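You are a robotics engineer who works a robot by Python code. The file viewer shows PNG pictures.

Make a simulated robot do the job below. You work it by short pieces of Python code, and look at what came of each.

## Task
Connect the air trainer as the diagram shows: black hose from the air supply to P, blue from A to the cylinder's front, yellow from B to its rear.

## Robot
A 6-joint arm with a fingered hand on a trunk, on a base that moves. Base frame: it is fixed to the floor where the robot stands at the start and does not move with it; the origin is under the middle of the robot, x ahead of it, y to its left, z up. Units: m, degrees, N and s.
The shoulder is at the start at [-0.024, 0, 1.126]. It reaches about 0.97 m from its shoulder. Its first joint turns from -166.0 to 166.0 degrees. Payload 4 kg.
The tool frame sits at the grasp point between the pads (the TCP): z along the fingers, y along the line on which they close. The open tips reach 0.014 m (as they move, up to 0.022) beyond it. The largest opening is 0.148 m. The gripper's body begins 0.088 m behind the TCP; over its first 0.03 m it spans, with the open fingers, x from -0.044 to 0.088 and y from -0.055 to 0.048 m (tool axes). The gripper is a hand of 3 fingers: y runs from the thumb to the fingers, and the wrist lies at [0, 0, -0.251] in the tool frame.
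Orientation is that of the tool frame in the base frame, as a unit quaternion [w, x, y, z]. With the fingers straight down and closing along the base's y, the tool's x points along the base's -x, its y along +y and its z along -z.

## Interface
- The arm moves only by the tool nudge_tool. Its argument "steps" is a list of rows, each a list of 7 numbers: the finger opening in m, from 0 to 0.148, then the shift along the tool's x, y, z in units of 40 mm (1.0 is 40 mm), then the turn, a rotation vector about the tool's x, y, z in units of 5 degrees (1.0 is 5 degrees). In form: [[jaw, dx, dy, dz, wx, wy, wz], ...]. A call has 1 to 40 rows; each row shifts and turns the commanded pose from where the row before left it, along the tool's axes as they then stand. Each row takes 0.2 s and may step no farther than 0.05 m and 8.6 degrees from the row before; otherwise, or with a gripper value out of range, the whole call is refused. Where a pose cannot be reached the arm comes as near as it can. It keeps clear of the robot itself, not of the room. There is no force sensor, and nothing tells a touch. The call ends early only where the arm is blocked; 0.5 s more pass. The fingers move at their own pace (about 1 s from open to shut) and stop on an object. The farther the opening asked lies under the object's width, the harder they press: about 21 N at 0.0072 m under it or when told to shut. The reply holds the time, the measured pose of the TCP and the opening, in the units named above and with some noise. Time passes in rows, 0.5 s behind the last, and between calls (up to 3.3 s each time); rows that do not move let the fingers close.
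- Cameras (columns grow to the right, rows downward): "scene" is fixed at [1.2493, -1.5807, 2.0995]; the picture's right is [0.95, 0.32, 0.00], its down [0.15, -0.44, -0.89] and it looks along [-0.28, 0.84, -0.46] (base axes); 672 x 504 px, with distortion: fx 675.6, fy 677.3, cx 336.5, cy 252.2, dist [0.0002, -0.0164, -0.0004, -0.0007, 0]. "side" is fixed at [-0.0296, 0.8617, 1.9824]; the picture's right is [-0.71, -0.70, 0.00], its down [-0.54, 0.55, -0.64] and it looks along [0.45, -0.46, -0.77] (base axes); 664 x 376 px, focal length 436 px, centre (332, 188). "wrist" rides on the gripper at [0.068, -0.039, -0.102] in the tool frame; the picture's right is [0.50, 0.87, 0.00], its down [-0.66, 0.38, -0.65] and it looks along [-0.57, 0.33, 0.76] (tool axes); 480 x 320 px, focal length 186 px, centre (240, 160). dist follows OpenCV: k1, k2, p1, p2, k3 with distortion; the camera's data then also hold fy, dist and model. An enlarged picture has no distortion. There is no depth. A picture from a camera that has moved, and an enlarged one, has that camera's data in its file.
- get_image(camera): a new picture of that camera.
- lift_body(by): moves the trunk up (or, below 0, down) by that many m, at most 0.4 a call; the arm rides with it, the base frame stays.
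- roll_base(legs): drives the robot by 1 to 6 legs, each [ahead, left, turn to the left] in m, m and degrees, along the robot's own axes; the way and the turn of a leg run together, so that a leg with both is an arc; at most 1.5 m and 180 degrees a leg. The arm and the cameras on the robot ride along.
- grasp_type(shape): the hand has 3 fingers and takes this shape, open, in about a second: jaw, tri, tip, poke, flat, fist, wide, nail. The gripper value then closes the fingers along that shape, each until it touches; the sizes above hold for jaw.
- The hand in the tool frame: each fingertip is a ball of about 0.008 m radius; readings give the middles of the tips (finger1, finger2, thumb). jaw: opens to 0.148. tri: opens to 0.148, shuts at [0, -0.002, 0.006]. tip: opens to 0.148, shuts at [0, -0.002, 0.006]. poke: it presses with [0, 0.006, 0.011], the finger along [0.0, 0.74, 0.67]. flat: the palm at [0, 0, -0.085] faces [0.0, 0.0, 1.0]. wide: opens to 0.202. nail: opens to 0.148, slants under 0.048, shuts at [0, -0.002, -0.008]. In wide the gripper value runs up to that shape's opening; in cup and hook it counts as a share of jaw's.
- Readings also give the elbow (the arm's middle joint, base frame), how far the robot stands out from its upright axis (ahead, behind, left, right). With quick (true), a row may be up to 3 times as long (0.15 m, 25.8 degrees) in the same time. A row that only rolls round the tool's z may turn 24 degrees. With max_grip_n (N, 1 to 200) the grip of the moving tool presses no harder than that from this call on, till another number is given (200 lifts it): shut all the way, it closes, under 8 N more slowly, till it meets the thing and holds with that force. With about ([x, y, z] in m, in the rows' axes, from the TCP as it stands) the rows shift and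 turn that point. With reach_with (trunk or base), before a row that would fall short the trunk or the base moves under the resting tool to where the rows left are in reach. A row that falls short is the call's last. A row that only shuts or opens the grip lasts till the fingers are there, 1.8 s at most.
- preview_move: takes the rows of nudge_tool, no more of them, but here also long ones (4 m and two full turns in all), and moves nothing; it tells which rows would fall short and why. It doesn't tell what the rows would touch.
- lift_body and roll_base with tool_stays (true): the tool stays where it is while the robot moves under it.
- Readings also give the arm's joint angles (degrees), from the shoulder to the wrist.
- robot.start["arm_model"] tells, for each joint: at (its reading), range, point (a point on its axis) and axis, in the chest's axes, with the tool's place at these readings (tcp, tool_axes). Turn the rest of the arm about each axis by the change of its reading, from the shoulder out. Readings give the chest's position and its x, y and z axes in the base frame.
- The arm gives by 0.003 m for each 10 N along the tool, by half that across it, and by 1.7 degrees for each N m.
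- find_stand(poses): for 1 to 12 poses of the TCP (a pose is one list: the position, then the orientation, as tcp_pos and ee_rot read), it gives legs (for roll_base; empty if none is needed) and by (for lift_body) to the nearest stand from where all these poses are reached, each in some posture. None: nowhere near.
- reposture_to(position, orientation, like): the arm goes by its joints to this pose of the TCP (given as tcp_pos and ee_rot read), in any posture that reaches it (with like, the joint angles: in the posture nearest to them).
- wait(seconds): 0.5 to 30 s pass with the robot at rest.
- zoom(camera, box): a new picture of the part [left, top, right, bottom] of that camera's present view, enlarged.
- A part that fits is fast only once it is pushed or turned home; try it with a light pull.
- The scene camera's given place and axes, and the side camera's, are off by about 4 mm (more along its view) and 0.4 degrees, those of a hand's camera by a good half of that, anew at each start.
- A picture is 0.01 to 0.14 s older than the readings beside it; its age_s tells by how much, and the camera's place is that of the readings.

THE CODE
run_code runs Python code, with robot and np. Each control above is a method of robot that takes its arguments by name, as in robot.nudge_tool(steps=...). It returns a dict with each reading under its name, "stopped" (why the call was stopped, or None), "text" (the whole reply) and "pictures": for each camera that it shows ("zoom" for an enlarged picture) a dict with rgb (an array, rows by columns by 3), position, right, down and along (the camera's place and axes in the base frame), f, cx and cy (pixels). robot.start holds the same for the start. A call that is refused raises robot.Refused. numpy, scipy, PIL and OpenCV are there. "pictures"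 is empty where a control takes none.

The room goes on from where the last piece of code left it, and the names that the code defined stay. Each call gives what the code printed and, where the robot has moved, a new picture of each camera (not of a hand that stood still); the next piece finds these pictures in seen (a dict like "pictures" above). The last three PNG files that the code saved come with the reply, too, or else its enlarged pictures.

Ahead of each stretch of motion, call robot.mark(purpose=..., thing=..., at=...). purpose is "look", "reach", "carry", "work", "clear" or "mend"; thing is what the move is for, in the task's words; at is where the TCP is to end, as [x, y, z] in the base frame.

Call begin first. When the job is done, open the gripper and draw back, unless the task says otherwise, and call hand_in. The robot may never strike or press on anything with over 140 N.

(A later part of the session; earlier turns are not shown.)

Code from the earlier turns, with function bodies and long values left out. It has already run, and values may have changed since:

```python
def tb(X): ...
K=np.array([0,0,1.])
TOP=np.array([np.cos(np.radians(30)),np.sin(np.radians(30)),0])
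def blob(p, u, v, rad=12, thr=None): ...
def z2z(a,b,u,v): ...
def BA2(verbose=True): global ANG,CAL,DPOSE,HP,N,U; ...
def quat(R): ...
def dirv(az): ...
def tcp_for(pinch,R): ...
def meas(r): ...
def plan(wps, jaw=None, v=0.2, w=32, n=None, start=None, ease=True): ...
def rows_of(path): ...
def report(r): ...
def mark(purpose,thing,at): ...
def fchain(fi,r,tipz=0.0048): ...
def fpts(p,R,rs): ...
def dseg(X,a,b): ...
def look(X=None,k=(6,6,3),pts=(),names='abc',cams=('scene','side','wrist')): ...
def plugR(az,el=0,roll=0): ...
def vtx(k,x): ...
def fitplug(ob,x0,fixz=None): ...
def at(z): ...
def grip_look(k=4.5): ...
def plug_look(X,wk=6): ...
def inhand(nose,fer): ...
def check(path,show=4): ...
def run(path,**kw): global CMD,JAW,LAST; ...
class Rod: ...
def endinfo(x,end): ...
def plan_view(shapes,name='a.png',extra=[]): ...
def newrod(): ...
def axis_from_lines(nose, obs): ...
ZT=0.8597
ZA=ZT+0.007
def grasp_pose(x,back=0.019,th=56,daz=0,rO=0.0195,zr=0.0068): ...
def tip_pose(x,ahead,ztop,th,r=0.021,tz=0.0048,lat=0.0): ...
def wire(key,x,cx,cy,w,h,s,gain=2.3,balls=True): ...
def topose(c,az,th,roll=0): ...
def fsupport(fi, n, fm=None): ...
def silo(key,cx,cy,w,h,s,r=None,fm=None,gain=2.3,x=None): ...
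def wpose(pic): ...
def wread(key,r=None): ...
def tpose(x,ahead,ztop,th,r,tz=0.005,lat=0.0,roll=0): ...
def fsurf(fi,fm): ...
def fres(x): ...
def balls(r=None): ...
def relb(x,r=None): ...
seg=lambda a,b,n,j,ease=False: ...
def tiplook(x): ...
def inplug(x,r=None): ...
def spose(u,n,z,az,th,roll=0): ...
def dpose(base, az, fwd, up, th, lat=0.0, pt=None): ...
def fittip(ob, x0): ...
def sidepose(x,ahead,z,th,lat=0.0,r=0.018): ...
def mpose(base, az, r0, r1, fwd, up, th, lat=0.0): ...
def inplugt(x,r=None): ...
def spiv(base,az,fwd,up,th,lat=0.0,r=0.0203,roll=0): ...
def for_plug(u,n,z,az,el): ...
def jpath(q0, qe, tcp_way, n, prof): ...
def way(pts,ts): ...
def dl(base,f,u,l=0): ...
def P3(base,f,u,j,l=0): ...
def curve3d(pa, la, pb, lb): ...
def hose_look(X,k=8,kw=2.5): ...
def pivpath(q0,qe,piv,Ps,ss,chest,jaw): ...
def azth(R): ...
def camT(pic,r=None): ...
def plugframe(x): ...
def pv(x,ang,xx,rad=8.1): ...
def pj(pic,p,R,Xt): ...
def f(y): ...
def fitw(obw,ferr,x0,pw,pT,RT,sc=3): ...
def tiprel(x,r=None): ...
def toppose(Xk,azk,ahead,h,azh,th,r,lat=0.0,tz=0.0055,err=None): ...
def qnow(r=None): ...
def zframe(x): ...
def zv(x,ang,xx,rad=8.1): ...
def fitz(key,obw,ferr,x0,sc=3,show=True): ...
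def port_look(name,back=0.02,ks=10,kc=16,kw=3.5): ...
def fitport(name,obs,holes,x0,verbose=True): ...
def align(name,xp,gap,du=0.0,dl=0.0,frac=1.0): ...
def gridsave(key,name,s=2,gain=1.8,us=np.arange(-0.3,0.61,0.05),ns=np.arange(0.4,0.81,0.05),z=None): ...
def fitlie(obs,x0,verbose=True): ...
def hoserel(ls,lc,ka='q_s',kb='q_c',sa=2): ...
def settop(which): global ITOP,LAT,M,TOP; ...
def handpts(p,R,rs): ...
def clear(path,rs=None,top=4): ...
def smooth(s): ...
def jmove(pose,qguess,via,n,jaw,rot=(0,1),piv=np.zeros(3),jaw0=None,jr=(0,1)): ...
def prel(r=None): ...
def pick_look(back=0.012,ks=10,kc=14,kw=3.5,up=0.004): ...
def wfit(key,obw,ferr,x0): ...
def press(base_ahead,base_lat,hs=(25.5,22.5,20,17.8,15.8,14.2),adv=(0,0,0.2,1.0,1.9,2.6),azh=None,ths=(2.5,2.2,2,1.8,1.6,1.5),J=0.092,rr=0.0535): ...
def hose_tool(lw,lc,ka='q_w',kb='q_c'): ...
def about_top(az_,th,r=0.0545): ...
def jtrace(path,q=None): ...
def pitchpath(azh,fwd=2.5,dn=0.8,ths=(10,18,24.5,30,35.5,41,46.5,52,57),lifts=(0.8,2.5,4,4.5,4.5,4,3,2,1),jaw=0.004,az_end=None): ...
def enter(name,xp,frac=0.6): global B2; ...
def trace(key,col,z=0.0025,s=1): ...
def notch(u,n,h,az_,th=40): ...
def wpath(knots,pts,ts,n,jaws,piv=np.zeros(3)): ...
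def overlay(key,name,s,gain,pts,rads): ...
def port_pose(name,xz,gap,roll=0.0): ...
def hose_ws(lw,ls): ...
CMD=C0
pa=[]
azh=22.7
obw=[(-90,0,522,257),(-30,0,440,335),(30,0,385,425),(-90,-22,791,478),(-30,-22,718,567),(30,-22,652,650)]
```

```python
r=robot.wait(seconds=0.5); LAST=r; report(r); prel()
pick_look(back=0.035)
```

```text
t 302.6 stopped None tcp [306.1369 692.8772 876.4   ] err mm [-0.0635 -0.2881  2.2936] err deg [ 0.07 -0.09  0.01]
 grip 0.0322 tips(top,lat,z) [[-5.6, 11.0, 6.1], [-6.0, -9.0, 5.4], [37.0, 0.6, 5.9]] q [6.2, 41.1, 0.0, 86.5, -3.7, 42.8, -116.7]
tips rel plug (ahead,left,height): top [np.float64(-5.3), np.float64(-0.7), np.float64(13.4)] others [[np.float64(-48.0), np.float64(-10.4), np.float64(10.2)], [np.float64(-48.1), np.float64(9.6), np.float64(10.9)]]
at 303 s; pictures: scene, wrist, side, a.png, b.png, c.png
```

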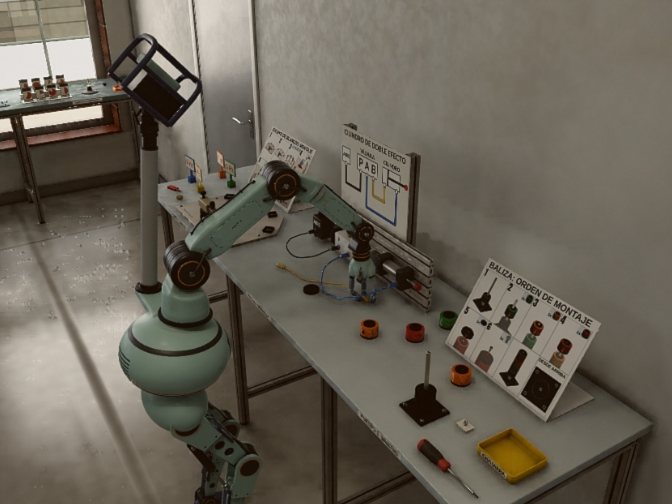

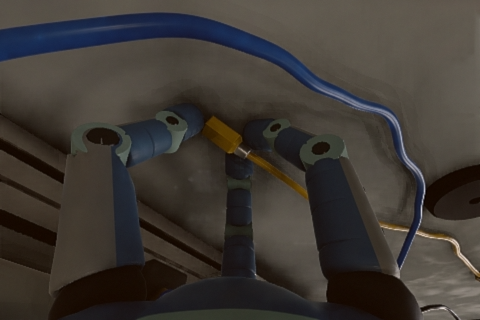

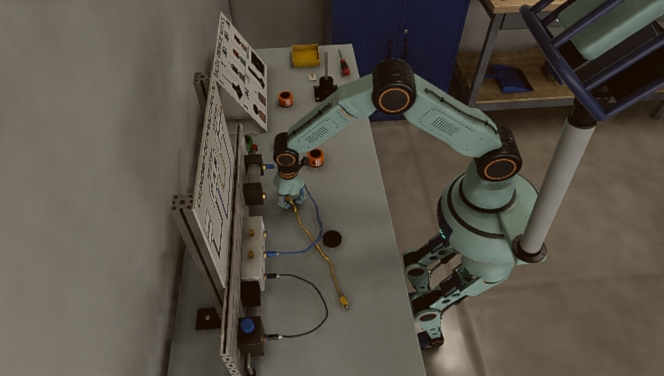

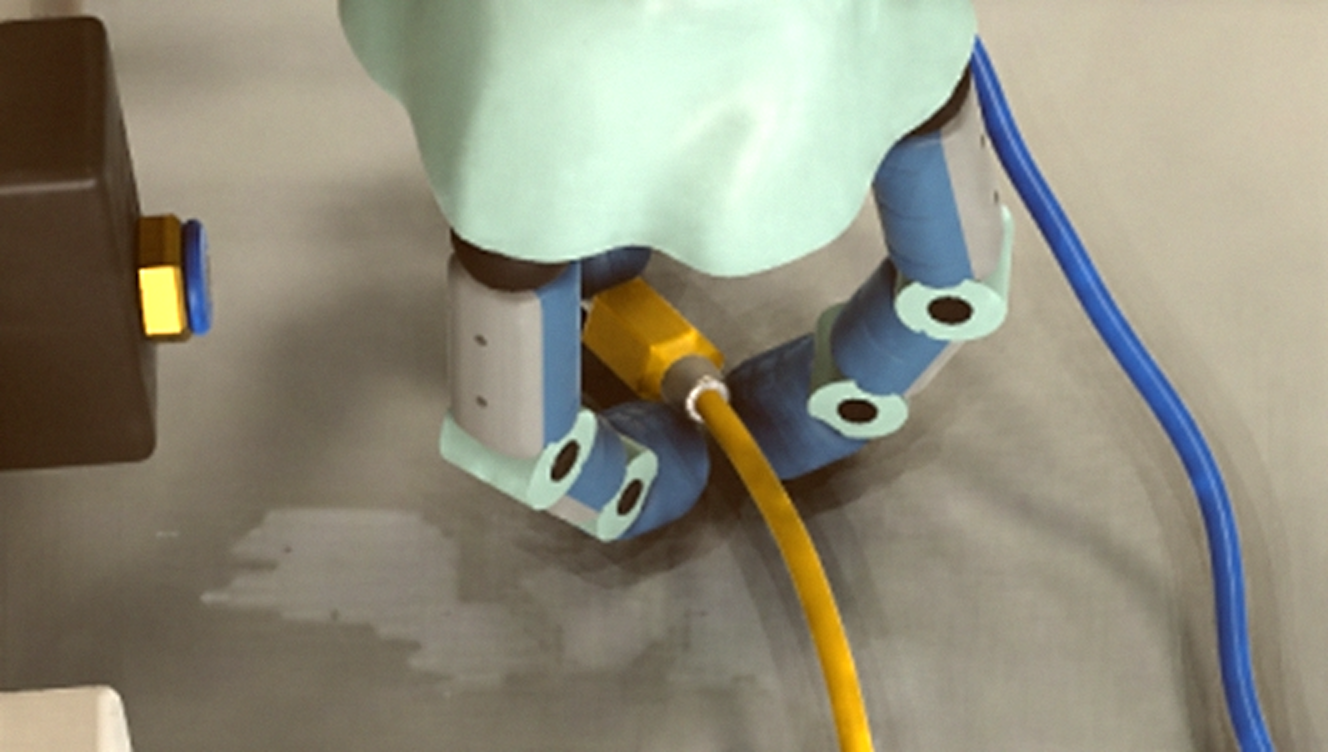

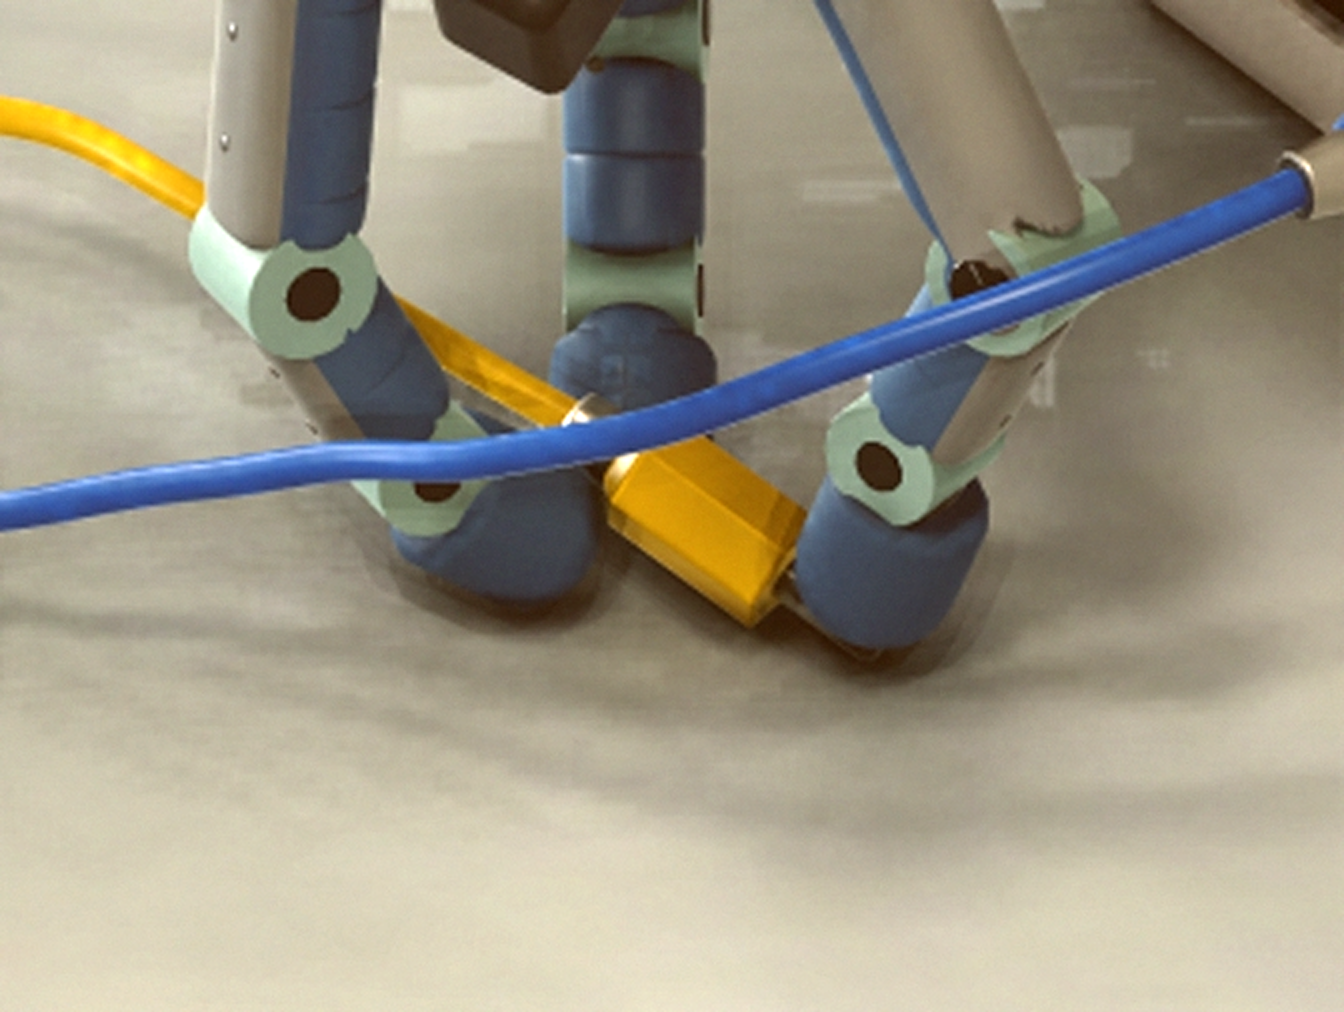

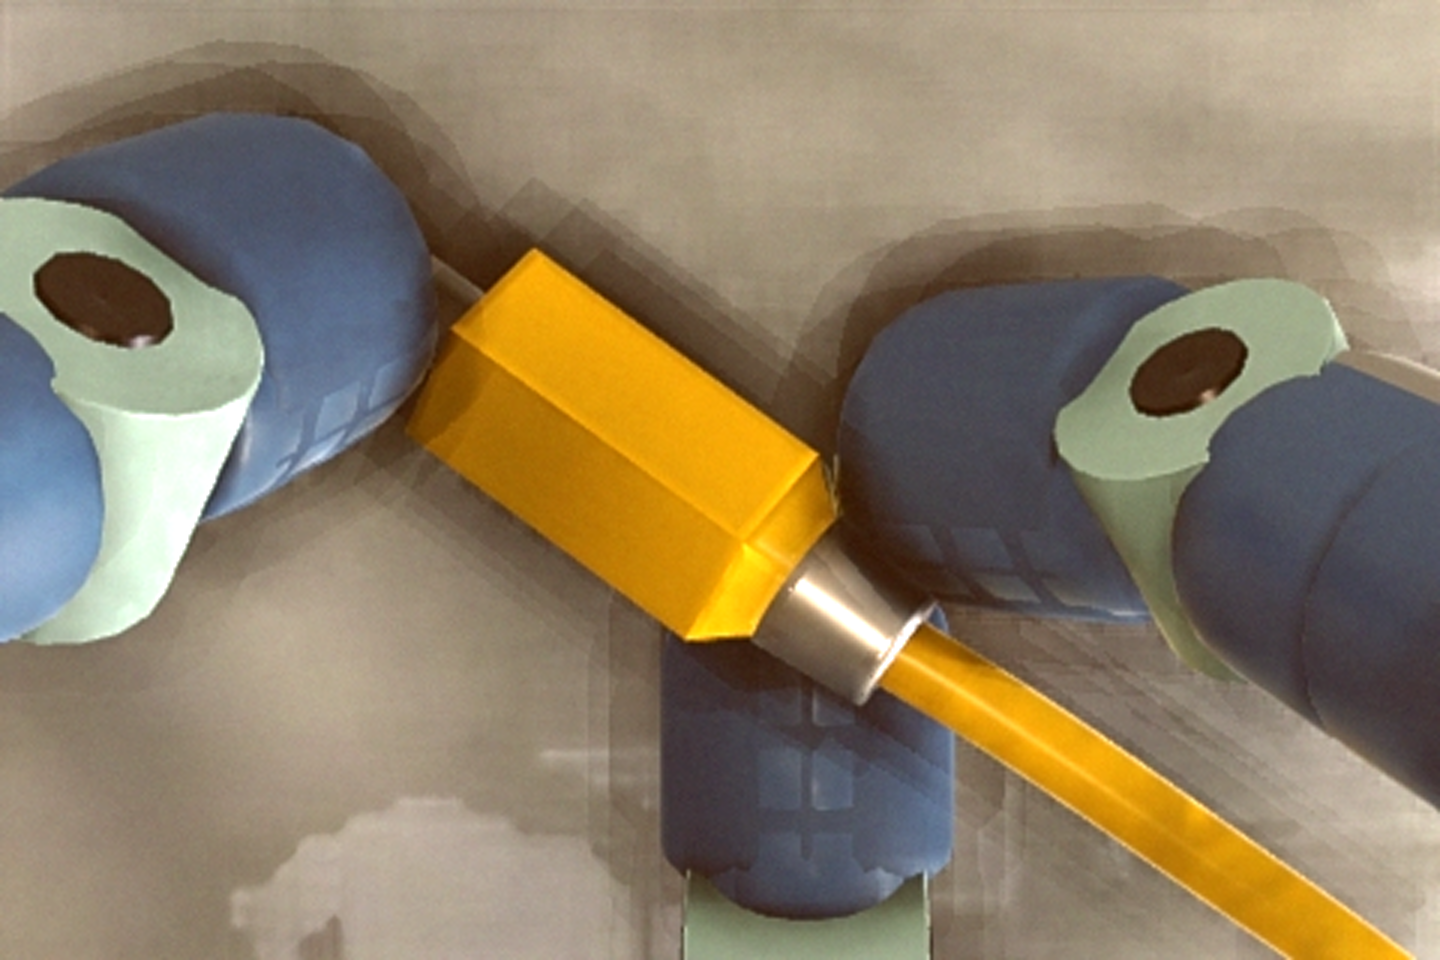

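```python
obw=[(-90,0,536,249),(-30,0,453,328),(30,0,407,433),(-90,-22,817,452),(-30,-22,744,542),(30,-22,688,640)]
X,az_,xw=wfit('q_w',obw,[(-33,900,652)],[25,0,12,20,0,0])
p0,R0=CMD
pa=[(p0-K*d*1e-3-dirv(azh)*b*1e-3,R0,0.004) for d,b in [(0.8,0.5),(1.1,2.5),(1.1,5.5),(1.1,8)]]
mark('reach','yellow hose plug',pa[-1][0])
r=run(pa,max_grip_n=1.2); prel()
pick_look(back=0.035)
```

```text
[24.3  0.4 10.2 26.1 -3.4 -2. ] 1.04
hex front [0.3293 0.7021 0.8679] h 8.2 az 26.4 el -22.0 rel old [-17.7  -0.3]
  tip rel plug [-29.2  -8.6  -9.7]
  tip rel plug [-28.7  11.4  -8.7]
  tip rel plug [ 9.5 -1.   9.4]
t 304.4 stopped None tcp [299.3378 690.7272 876.1   ] err mm [0.5177 0.6492 3.0936] err deg [ 0.18 -0.12  0.02]
 grip 0.0331 tips(top,lat,z) [[-6.9, 11.1, 5.1], [-4.9, -7.7, 3.9], [34.8, -0.2, 5.3]] q [5.5, 40.8, 0.0, 87.5, -4.1, 42.3, -115.8]
tips rel plug (ahead,left,height): top [np.float64(-14.6), np.float64(0.9), np.float64(13.6)] others [[np.float64(-56.4), np.float64(-9.7), np.float64(10.8)], [np.float64(-54.2), np.float64(9.1), np.float64(12.2)]]
at 304 s; pictures: scene, wrist, side, a.png, b.png, c.png
```

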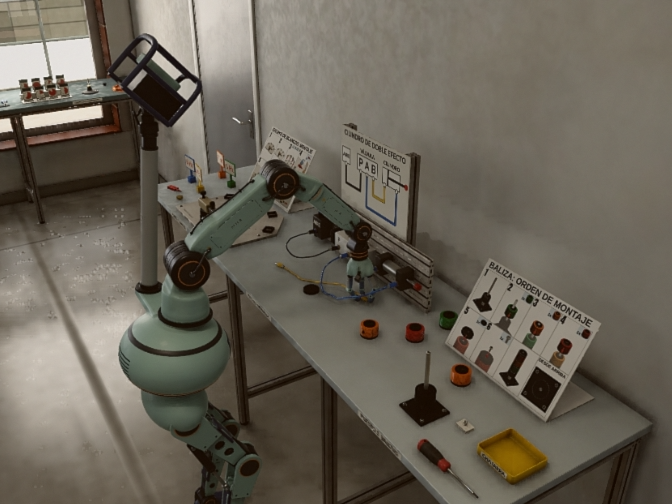

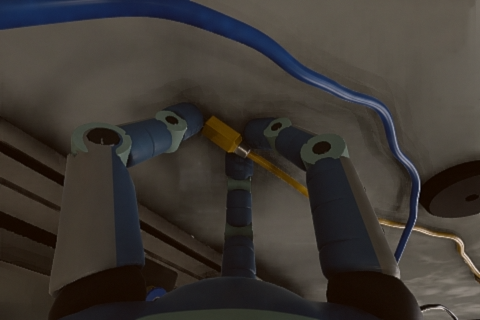

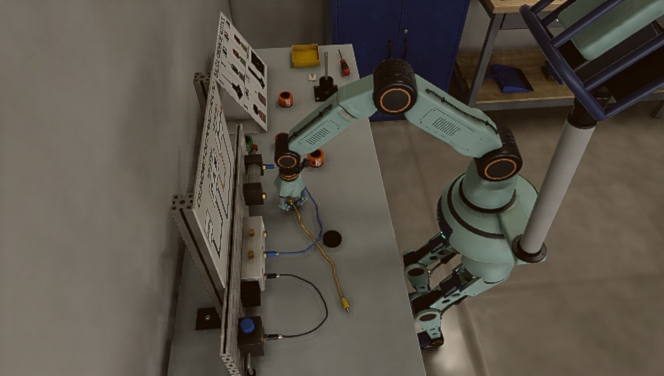

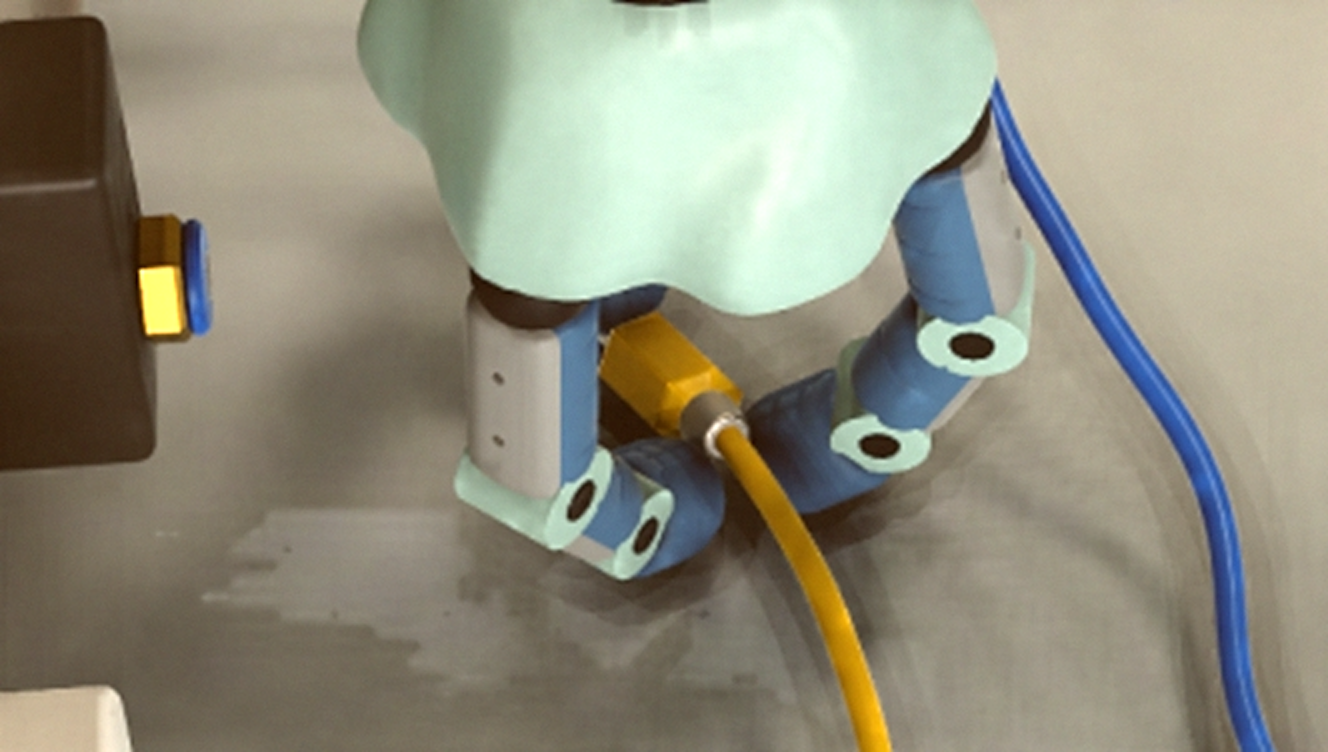

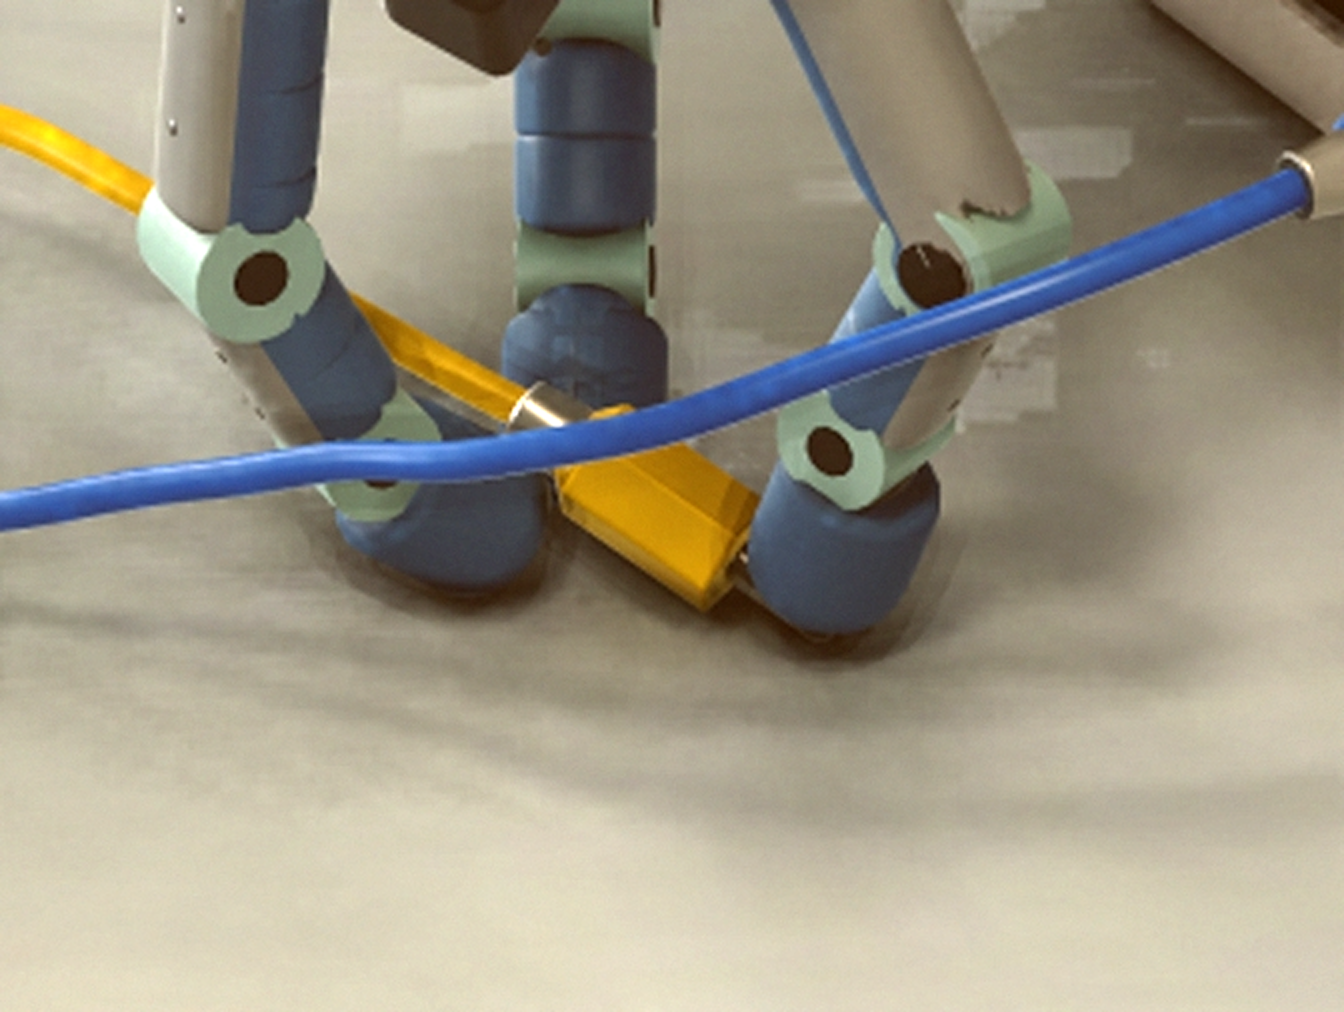

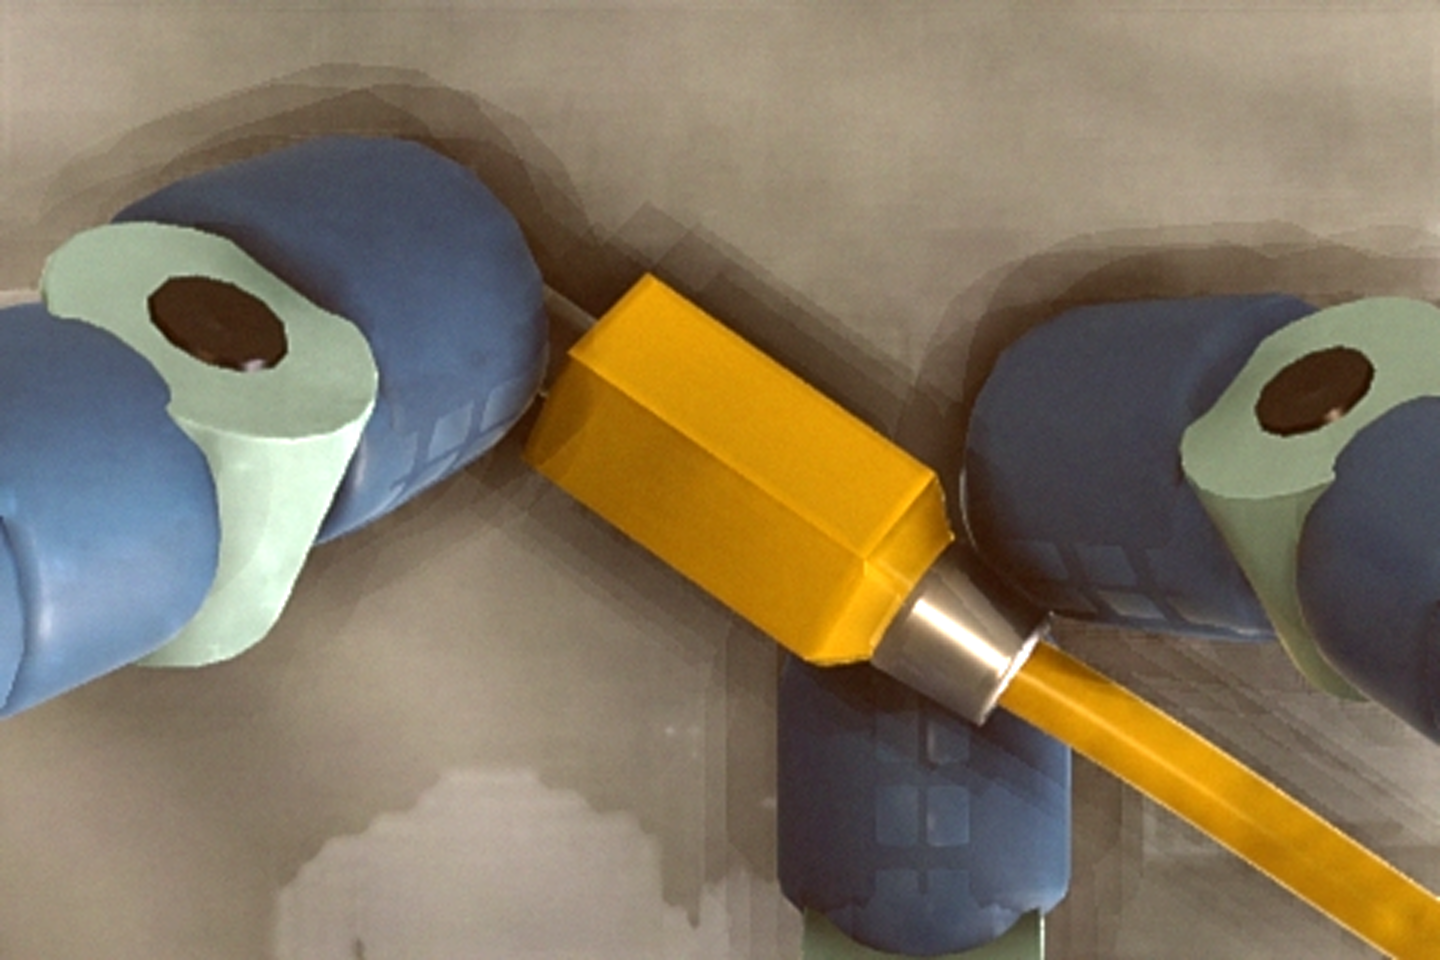

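```python
p0,R0=CMD
tv=R0@TOP   # thumb's opening direction
pa=[]
for b,j in [(2.5,0.004),(5,0.054),(8,0.061),(10.5,0.068),(11.5,0.076)]:
    pa.append((p0-tv*b*1e-3,R0,j))
mark('mend','yellow hose plug',pa[-1][0])
r=run(pa,max_grip_n=1.5); prel()
pick_look(back=0.04)
```

```text
t 307.3 stopped None tcp [289.2092 684.7622 877.6   ] err mm [ 0.9737 -0.8882  5.3758] err deg [-0.27  0.46  0.17]
 grip 0.0742 tips(top,lat,z) [[-23.1, 39.2, 5.9], [-21.8, -36.3, 7.0], [46.5, 0.1, 6.7]] q [4.6, 40.2, 0.0, 88.4, -3.6, 42.4, -115.3]
tips rel plug (ahead,left,height): top [np.float64(-14.6), np.float64(-0.9), np.float64(13.9)] others [[np.float64(-84.6), np.float64(-39.0), np.float64(10.7)], [np.float64(-82.2), np.float64(36.5), np.float64(9.6)]]
at 307 s; pictures: scene, wrist, side, a.png, b.png, c.png
```

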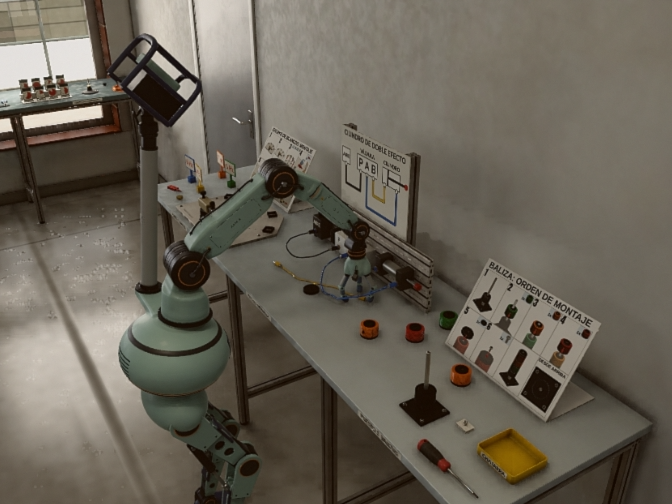

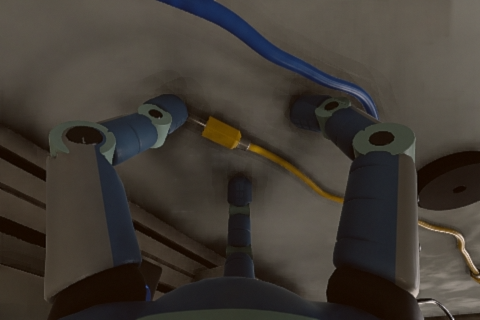

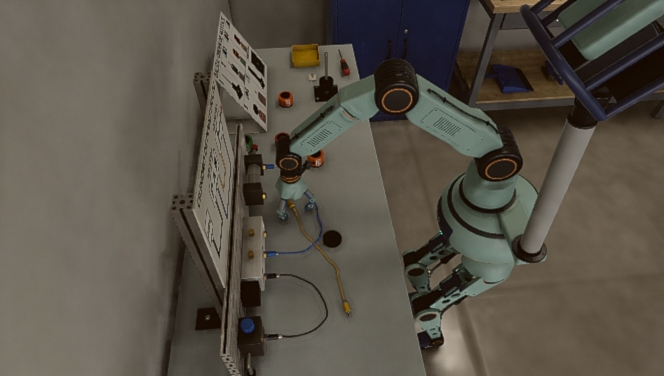

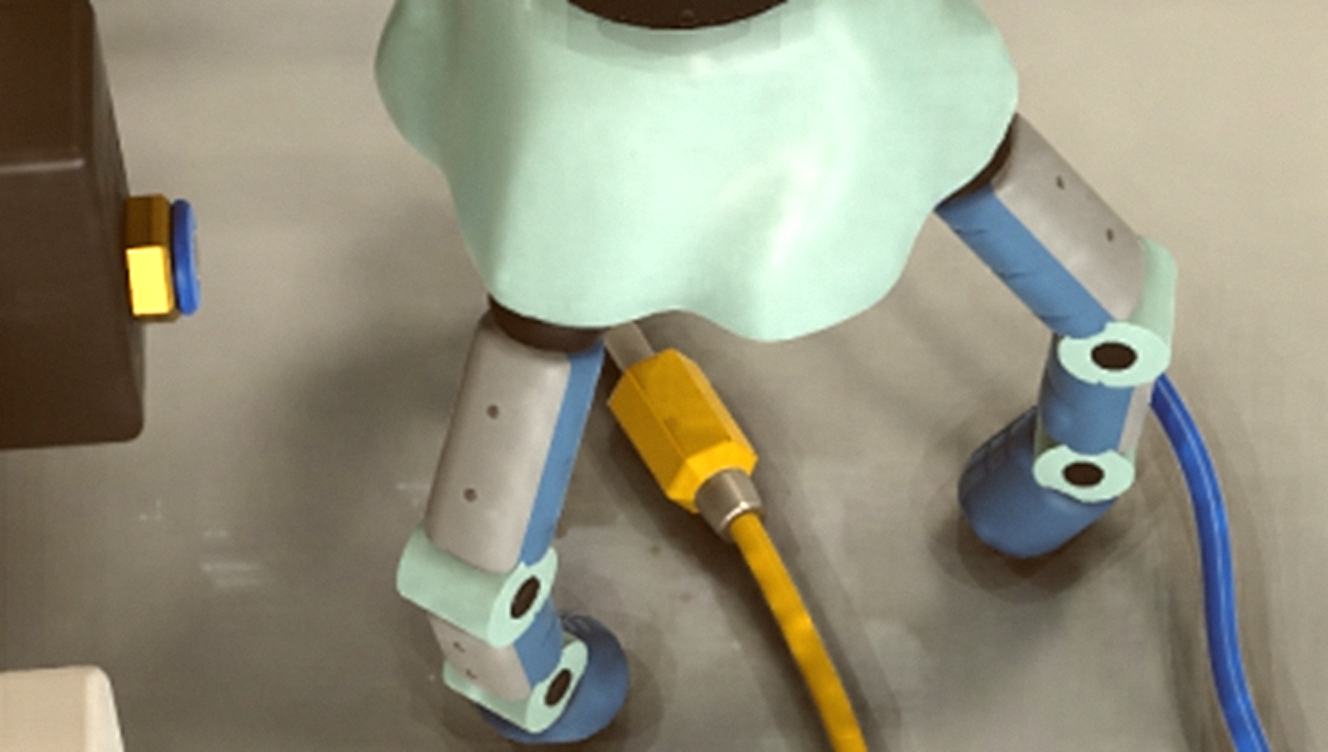

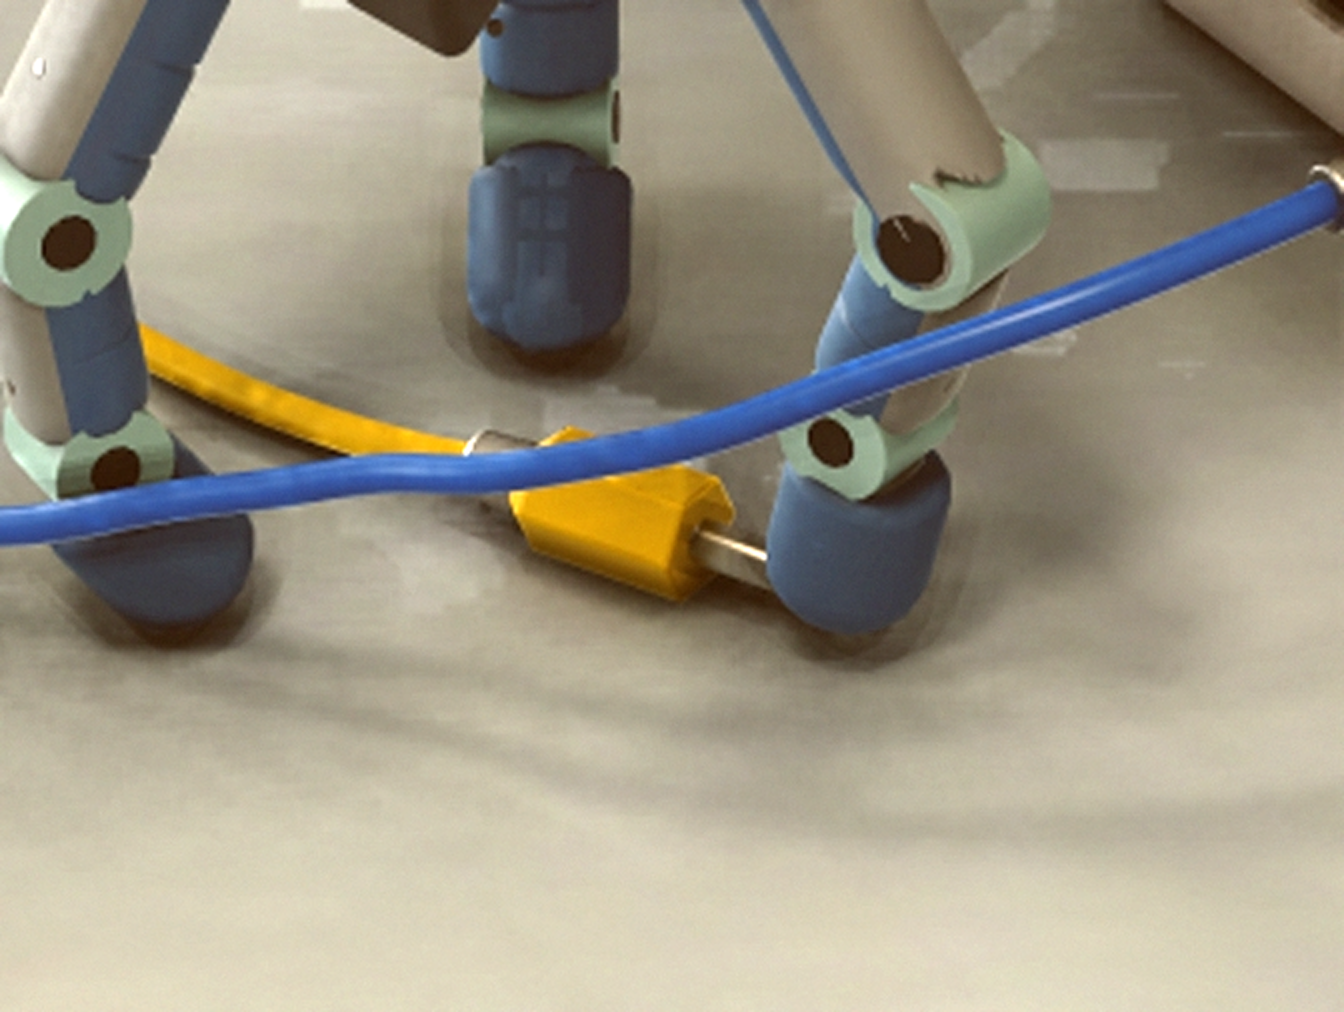

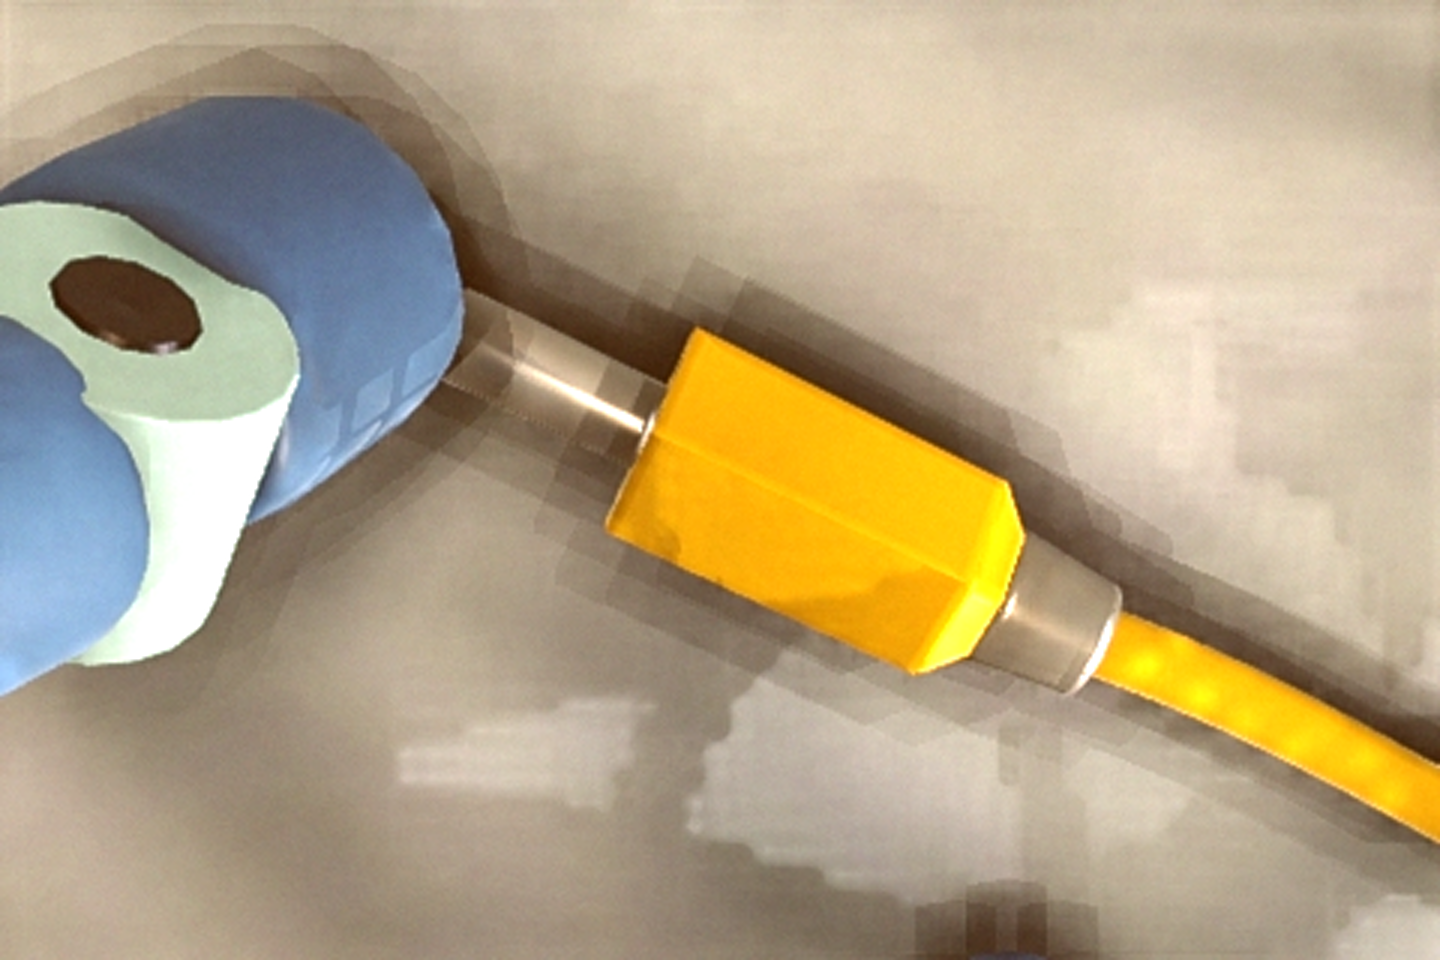

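```python
obw=[(-90,0,698,329),(-30,0,654,432),(30,0,607,530),(-90,-22,1004,481),(-30,-22,965,580),(30,-22,916,673)]
X,az_,xw=wfit('q_w',obw,[(-33,1100,642)],[25,0,12,4,0,0])
hose_ws([(1110,647),(1200,680),(1300,727),(1430,797)],[(742,520),(775,580),(810,650),(845,735)])
print(tb(CMD[0]), azth(CMD[1]))
```

```text
[25.4 -2.4 13.   7.5 -4.6 -1.1] 1.77
hex front [0.3123 0.6971 0.8661] h 6.4 az 27.5 el -4.1 rel old [-35.3   1.9]
  tip rel plug [-52.2 -37.5   0.4]
  tip rel plug [-44.7  37.6   0.2]
  tip rel plug [19.9 -4.2  9. ]
0.1 [-8.7 -0.7 10.7] 6.7
0.05 [-16.2  -0.6  11.7] 5.3
0.05 [-25.1  -0.8  12.1] 4.4
0.05 [-37.7  -1.5  12.3] 3.4
[0.2882 0.6857 0.8722] (np.float64(22.7), np.float64(3.9), np.float64(-0.0))
at 307 s; pictures: none, as the robot has not moved
```

```python
Xk=X.copy(); Xk[2]=ZA; azk=27.3; azh=25.0
pa=[]
for ah,h,a_,th,j,lat in [(20.5,15,22.9,3.7,0.077,3.5),(19,20,23.4,3.3,0.080,3),(15,24,24.1,2.9,0.085,1.8),(10.5,25.5,24.7,2.6,0.09,0.6),(8.3,25,25,2.5,0.092,0)]:
    p,R=toppose(Xk,azk,ah,h,a_,th,0.0075+j/2,lat,err=np.zeros(3)); pa.append((p,R,j))
print(np.round(np.array(rows_of(pa))[:,1:4]*40,1))
Tt=CMD[0]+CMD[1]@(0.0465*TOP+np.array([0,0,0.0055])); print((Tt-Xk)@dirv(azk)*1e3,(Tt-Xk)@dirv(azk+90)*1e3,(Tt[2]-ZT)*1e3)
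```

```text
[[-6.3 -0.9 -4.9]
 [ 1.   2.6 -5.4]
 [ 2.1  6.1 -4.6]
 [ 2.   6.8 -2. ]
 [ 1.   3.2  0.3]]
19.961787281957633 -2.9004184937883752 10.199681475721478
at 307 s; pictures: none, as the robot has not moved
```

```python
pa=[]
for ah,h,a_,th,j,lat in [(20.3,15,22.9,3.7,0.077,-2.9),(19,20,23.4,3.3,0.080,-2.5),(15,24,24.1,2.9,0.085,-1.5),(10.5,25.5,24.7,2.6,0.09,-0.3),(8.0,25,25,2.5,0.092,0.3)]:
    p,R=toppose(Xk,azk,ah,h,a_,th,0.0075+j/2,lat,err=np.zeros(3)); pa.append((p,R,j))
mark('mend','yellow hose plug',pa[-1][0])
r=run(pa,max_grip_n=1.5); prel()
pick_look()
```

```text
t 308.7 stopped None tcp [270.1308 678.7601 887.    ] err mm [-0.4924  0.3945 -0.8611] err deg [ 0.18 -0.12 -0.25]
 grip 0.0915 tips(top,lat,z) [[-26.8, 45.9, 6.8], [-27.0, -46.3, 6.5], [53.7, -0.3, 6.0]] q [3.2, 38.1, 0.0, 90.3, -2.9, 42.7, -116.4]
tips rel plug (ahead,left,height): top [np.float64(8.0), np.float64(0.9), np.float64(23.8)] others [[np.float64(-74.4), np.float64(-41.6), np.float64(19.2)], [np.float64(-70.5), np.float64(50.5), np.float64(19.6)]]
at 309 s; pictures: scene, wrist, side, a.png, b.png, c.png
```

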